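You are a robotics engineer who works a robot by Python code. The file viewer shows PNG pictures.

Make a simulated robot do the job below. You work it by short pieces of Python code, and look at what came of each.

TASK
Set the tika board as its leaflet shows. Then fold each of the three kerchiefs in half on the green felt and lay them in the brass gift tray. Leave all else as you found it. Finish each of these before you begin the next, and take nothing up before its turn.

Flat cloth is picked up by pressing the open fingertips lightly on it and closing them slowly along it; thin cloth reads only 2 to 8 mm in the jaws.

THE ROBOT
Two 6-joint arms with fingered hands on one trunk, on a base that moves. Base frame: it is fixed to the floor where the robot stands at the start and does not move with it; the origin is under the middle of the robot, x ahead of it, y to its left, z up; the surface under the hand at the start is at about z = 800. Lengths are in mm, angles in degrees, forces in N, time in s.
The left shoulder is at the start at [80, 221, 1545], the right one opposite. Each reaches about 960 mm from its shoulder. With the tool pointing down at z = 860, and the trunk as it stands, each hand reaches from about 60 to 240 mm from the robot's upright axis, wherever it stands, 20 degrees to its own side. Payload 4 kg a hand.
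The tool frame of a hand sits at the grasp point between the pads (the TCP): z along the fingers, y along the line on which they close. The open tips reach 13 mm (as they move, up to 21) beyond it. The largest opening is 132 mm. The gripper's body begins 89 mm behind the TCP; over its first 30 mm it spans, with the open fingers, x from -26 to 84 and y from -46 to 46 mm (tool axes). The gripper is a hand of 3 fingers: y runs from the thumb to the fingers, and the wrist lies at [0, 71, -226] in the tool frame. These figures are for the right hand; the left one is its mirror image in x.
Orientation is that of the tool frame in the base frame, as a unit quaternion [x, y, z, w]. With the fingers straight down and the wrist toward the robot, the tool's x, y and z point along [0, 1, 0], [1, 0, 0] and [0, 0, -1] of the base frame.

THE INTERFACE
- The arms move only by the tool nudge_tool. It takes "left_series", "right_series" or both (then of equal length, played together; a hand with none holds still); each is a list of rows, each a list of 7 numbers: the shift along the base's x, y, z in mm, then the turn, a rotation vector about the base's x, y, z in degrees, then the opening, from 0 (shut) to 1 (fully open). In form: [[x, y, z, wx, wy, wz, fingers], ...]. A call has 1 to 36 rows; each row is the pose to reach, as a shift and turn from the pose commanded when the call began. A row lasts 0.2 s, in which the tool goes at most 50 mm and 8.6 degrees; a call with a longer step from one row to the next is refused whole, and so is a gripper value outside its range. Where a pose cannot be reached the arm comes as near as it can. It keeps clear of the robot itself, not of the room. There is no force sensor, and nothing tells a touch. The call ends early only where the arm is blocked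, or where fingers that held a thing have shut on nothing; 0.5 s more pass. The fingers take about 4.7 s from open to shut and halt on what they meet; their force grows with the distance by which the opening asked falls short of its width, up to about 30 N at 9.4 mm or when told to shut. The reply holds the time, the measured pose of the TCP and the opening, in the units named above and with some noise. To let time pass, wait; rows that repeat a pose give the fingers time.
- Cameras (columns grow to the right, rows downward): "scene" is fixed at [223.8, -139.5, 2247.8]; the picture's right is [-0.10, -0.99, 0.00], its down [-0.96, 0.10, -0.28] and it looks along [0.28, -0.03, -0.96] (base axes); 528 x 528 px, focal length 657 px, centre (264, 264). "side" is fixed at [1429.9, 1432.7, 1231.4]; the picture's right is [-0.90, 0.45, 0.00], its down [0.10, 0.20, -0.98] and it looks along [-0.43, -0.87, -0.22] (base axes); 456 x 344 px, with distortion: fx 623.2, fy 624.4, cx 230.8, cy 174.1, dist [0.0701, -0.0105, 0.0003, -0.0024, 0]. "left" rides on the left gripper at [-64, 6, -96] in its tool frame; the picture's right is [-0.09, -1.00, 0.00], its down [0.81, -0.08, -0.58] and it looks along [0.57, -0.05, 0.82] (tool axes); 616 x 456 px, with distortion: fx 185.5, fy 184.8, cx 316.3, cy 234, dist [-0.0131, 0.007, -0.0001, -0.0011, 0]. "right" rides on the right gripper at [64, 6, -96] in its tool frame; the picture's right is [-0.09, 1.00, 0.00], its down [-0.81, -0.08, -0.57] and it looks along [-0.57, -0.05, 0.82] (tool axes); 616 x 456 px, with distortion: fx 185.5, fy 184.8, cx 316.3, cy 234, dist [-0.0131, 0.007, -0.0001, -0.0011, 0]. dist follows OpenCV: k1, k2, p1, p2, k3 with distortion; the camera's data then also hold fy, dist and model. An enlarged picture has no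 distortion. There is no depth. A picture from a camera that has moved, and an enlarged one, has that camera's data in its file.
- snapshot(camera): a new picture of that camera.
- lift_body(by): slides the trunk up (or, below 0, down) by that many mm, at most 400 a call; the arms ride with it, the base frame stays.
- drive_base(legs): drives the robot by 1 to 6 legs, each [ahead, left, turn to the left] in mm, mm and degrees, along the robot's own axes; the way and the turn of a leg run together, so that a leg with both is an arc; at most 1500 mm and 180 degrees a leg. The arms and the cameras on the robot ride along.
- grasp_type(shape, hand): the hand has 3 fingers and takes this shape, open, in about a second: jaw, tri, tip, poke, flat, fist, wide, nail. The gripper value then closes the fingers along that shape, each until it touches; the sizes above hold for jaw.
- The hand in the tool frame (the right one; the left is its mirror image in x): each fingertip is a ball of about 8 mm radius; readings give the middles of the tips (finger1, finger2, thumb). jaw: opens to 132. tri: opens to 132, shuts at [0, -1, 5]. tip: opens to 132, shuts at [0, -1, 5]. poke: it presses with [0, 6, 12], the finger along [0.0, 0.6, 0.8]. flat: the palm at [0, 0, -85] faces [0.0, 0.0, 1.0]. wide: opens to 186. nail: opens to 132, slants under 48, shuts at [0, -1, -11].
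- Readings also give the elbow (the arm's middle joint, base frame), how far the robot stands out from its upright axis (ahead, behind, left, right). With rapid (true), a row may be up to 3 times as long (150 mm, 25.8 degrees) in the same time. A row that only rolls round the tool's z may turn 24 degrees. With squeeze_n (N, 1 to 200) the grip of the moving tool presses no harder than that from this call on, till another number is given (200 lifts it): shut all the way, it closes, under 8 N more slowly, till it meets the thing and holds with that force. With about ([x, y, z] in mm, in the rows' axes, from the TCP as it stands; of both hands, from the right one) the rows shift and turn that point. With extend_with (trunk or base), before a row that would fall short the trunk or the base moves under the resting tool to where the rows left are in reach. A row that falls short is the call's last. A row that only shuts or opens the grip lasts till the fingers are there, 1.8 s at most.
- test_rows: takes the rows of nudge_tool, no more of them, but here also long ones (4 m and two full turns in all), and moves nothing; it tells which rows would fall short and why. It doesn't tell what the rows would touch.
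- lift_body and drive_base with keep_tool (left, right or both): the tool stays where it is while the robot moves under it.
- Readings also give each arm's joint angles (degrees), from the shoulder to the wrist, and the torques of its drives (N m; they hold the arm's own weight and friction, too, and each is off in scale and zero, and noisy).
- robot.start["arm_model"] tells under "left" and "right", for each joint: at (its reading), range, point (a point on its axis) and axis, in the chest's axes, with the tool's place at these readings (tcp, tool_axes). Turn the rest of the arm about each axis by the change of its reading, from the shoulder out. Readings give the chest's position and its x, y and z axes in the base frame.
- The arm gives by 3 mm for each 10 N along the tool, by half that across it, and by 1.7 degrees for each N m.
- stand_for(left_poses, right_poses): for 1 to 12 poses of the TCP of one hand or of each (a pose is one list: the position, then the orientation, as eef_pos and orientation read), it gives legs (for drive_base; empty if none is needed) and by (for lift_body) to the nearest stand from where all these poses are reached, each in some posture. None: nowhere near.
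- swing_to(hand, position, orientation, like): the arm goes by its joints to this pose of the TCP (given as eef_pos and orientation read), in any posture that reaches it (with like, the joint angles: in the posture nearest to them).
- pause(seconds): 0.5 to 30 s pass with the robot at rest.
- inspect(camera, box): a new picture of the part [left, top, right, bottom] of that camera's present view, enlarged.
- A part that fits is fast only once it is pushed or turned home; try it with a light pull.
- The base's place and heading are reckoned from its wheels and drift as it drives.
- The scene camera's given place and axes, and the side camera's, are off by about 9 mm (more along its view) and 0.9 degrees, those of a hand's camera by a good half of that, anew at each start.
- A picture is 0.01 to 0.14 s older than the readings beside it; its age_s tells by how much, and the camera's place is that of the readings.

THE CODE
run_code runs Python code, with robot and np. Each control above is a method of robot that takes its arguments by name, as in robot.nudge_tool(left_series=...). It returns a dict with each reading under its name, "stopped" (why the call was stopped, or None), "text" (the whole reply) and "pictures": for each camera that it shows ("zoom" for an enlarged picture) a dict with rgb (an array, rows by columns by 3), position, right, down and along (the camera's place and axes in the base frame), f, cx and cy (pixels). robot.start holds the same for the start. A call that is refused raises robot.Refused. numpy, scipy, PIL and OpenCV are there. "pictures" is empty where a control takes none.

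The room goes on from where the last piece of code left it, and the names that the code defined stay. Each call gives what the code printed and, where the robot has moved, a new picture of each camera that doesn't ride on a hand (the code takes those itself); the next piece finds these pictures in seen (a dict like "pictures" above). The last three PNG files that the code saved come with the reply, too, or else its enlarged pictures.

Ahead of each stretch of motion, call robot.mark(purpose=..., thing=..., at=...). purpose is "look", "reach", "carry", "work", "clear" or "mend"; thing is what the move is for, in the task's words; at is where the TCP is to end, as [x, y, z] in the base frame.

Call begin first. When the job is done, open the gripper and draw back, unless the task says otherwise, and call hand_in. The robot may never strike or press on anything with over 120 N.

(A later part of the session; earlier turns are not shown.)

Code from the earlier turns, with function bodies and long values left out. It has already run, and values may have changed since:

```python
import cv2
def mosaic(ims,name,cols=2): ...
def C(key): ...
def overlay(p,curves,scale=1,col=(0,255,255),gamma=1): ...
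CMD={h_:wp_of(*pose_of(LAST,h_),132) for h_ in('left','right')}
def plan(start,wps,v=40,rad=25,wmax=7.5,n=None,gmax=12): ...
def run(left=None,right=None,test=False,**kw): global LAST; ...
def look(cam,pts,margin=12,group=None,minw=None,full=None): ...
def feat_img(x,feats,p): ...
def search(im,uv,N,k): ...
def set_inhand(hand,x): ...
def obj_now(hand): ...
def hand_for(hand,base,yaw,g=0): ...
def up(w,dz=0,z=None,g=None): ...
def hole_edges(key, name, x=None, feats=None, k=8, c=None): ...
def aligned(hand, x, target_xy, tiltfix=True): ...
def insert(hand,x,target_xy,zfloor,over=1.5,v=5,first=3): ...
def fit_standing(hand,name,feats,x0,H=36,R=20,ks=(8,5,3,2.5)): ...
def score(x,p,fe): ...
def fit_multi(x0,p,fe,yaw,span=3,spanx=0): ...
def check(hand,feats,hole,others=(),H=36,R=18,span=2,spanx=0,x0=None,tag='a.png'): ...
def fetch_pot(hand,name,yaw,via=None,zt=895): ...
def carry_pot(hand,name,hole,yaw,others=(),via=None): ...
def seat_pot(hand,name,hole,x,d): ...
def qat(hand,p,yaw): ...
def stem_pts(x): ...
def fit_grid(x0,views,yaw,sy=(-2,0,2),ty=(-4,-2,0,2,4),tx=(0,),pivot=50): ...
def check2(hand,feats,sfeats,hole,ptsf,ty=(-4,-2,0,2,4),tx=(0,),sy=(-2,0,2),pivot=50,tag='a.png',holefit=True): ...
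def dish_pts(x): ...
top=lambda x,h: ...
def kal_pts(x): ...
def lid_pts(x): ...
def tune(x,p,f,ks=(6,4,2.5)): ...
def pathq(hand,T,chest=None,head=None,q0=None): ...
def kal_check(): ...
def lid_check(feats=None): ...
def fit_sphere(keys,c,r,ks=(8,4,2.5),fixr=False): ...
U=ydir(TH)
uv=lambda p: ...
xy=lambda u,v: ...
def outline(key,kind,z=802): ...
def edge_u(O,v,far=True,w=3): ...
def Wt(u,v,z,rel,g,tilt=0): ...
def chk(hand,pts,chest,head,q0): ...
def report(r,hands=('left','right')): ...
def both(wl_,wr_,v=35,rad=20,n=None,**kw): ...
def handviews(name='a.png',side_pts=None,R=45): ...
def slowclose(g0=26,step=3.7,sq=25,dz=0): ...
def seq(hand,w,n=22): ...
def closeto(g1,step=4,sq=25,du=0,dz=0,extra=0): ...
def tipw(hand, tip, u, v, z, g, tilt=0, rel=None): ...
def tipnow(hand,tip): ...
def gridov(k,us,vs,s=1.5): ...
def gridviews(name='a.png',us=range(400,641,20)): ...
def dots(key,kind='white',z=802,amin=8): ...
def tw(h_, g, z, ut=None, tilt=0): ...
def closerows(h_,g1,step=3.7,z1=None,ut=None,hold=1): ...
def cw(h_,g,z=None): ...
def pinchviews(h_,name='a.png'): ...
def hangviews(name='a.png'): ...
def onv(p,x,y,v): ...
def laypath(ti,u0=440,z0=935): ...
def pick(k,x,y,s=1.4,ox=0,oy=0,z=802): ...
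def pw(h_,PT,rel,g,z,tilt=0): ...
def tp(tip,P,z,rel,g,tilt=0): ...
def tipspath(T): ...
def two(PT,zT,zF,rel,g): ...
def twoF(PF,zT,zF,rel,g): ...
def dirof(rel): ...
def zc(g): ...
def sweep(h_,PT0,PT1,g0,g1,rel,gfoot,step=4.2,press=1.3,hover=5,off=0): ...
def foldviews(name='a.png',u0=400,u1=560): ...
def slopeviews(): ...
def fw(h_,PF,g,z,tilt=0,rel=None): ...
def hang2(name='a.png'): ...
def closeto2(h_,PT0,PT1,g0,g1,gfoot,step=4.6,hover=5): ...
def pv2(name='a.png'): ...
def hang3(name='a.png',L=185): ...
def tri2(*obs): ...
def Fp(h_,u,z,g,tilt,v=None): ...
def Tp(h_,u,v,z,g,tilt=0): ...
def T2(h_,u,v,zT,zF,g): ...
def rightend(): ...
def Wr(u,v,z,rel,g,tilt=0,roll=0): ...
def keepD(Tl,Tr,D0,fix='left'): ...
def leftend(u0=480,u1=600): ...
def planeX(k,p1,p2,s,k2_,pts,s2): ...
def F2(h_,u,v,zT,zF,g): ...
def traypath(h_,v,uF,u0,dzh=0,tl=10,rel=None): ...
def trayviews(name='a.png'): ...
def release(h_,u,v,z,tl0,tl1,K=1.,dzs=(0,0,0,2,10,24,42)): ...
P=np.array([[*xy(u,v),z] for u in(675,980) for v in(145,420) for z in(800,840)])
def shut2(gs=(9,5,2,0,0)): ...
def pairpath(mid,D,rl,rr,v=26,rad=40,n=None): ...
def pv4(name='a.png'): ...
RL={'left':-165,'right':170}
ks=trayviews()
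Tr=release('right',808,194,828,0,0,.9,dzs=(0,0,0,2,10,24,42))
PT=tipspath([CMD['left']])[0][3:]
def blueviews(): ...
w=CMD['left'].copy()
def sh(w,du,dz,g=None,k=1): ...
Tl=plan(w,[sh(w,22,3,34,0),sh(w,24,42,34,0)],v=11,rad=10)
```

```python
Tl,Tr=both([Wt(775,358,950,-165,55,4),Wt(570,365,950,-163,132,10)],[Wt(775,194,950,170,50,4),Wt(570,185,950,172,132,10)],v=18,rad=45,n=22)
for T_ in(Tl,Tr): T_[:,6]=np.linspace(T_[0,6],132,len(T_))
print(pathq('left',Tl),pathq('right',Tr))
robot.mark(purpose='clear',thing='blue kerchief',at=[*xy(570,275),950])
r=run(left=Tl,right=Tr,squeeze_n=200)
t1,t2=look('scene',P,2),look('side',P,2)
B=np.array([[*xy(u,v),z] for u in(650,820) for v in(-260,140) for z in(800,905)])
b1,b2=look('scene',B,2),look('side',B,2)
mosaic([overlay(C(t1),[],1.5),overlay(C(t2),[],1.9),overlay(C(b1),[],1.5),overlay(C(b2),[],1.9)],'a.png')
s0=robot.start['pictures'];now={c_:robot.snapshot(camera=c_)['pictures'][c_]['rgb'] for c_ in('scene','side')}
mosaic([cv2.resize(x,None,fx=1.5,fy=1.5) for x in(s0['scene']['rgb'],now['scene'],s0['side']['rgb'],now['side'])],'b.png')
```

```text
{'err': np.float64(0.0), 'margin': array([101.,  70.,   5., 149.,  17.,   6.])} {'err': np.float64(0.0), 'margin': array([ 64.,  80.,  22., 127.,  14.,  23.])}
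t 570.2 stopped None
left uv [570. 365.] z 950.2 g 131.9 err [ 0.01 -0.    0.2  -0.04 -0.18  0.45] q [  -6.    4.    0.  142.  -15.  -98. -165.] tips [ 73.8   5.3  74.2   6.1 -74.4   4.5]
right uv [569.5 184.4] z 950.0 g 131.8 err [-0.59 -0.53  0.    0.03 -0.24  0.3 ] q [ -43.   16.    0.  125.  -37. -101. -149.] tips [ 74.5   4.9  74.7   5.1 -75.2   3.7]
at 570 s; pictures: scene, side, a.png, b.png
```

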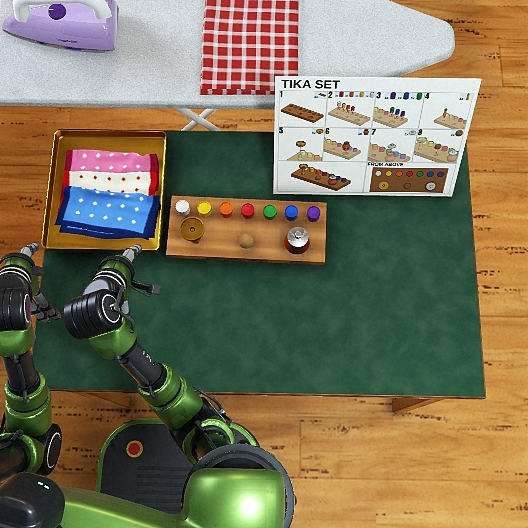

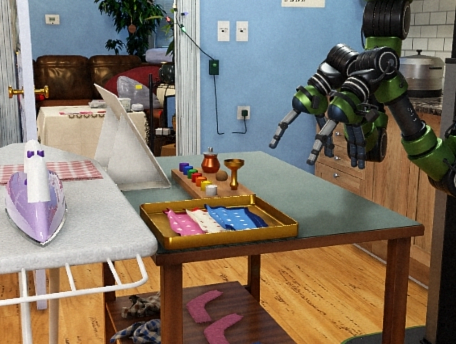

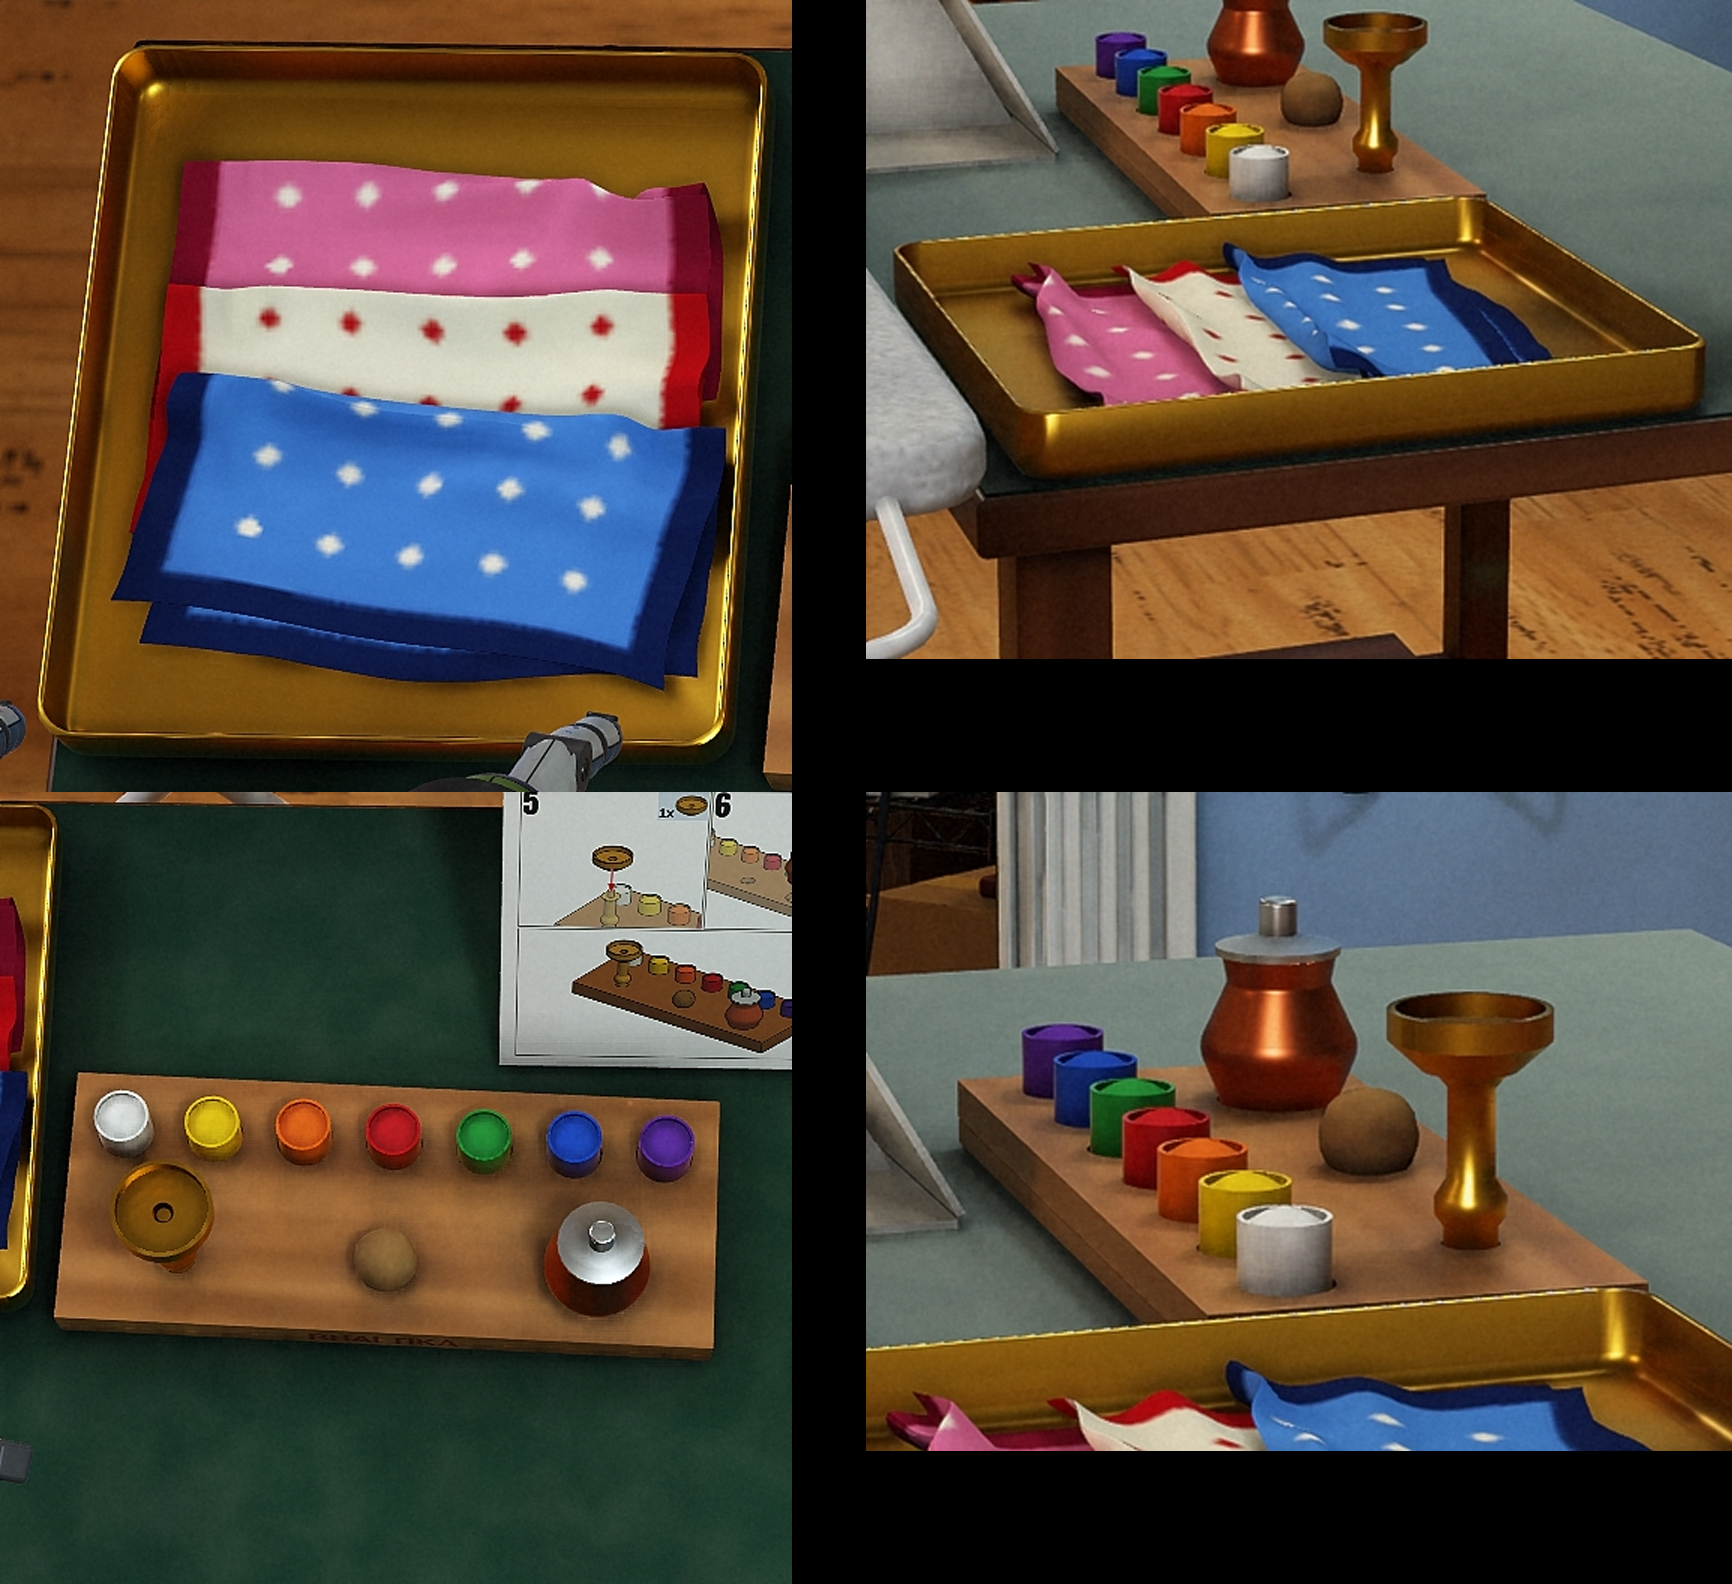

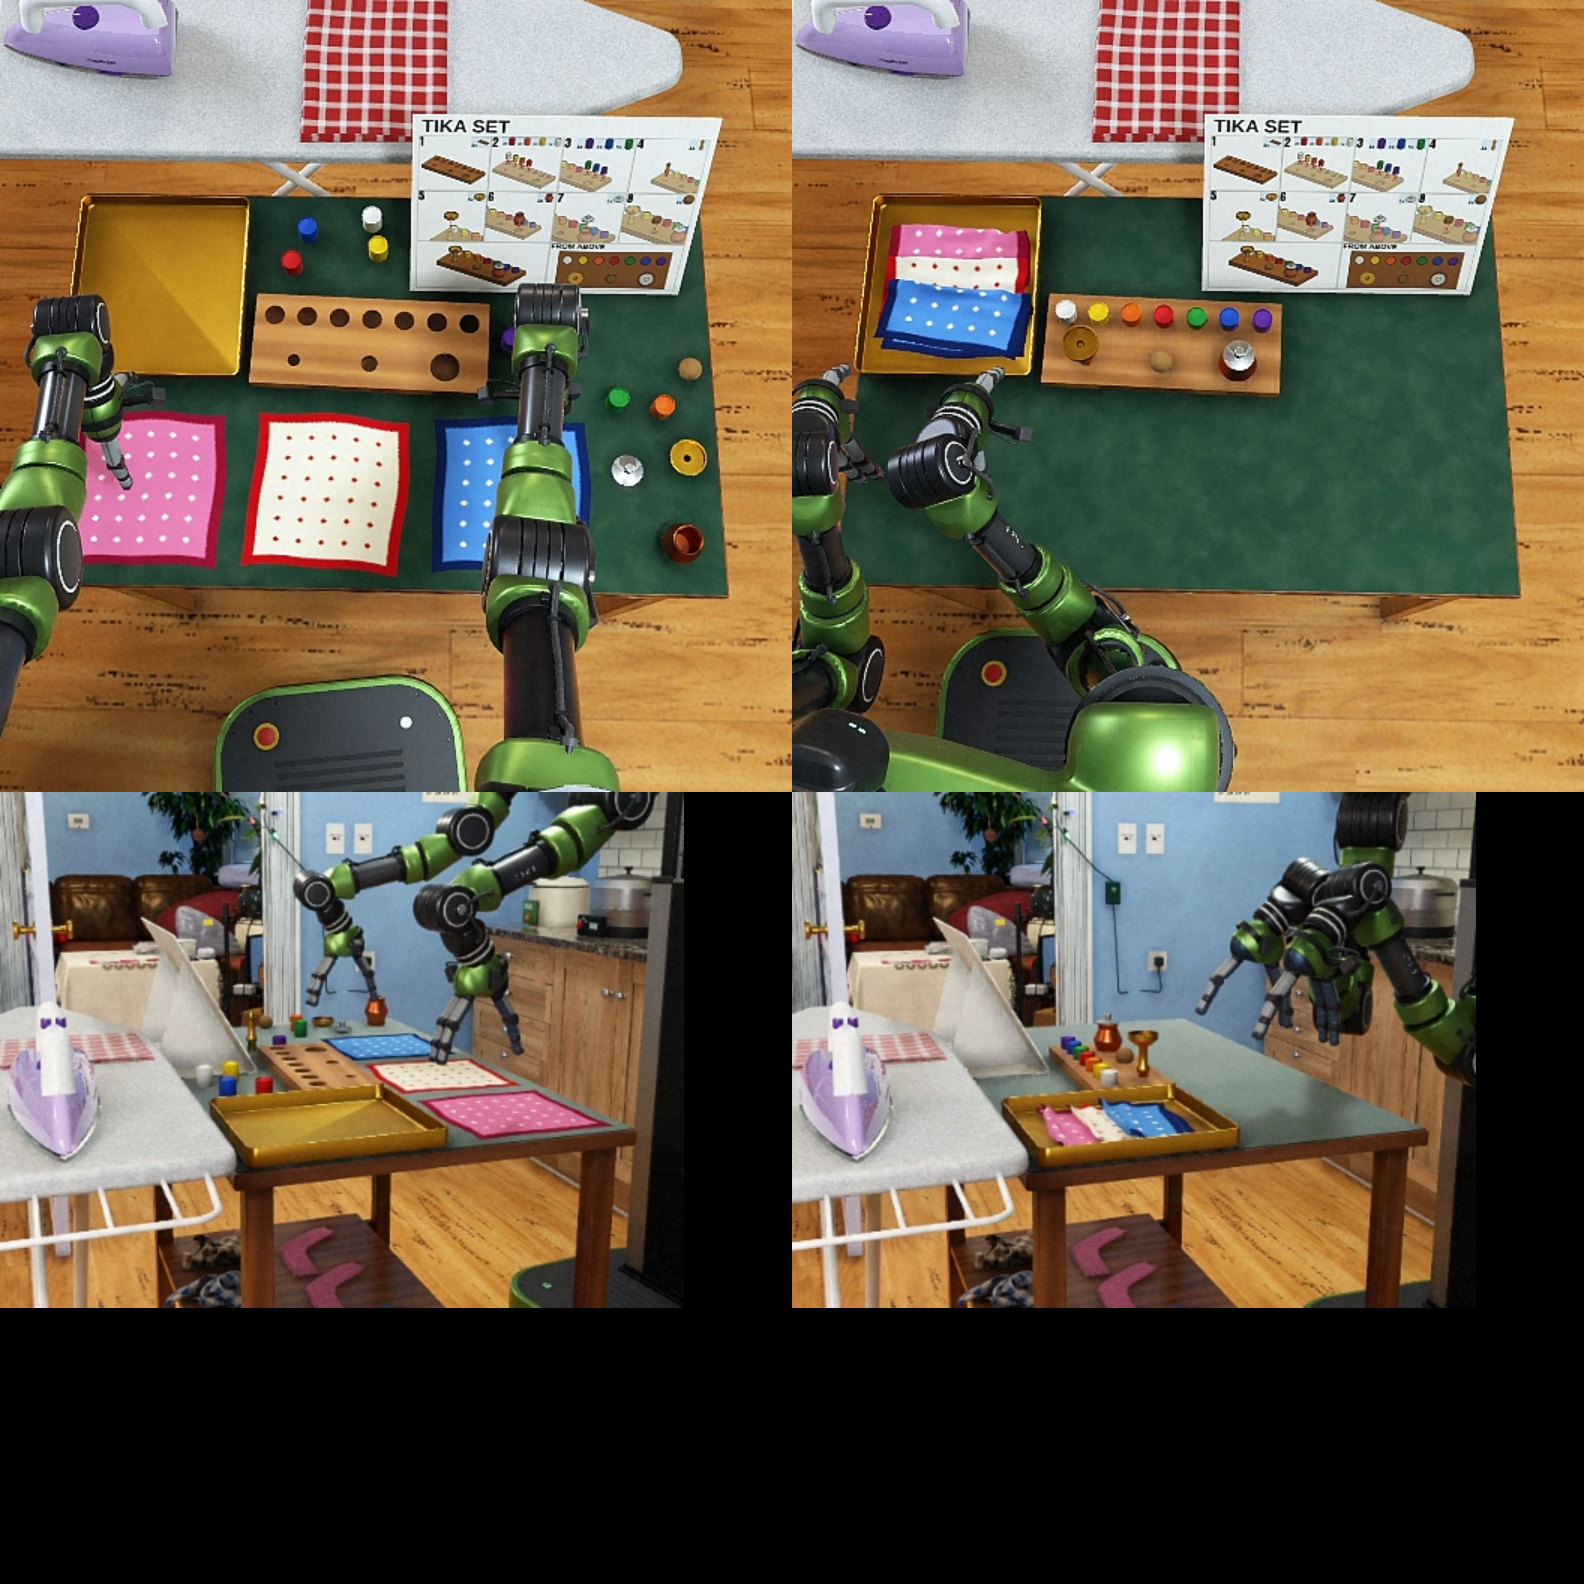

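Request:
hand_in()

```text
Handed in.
```

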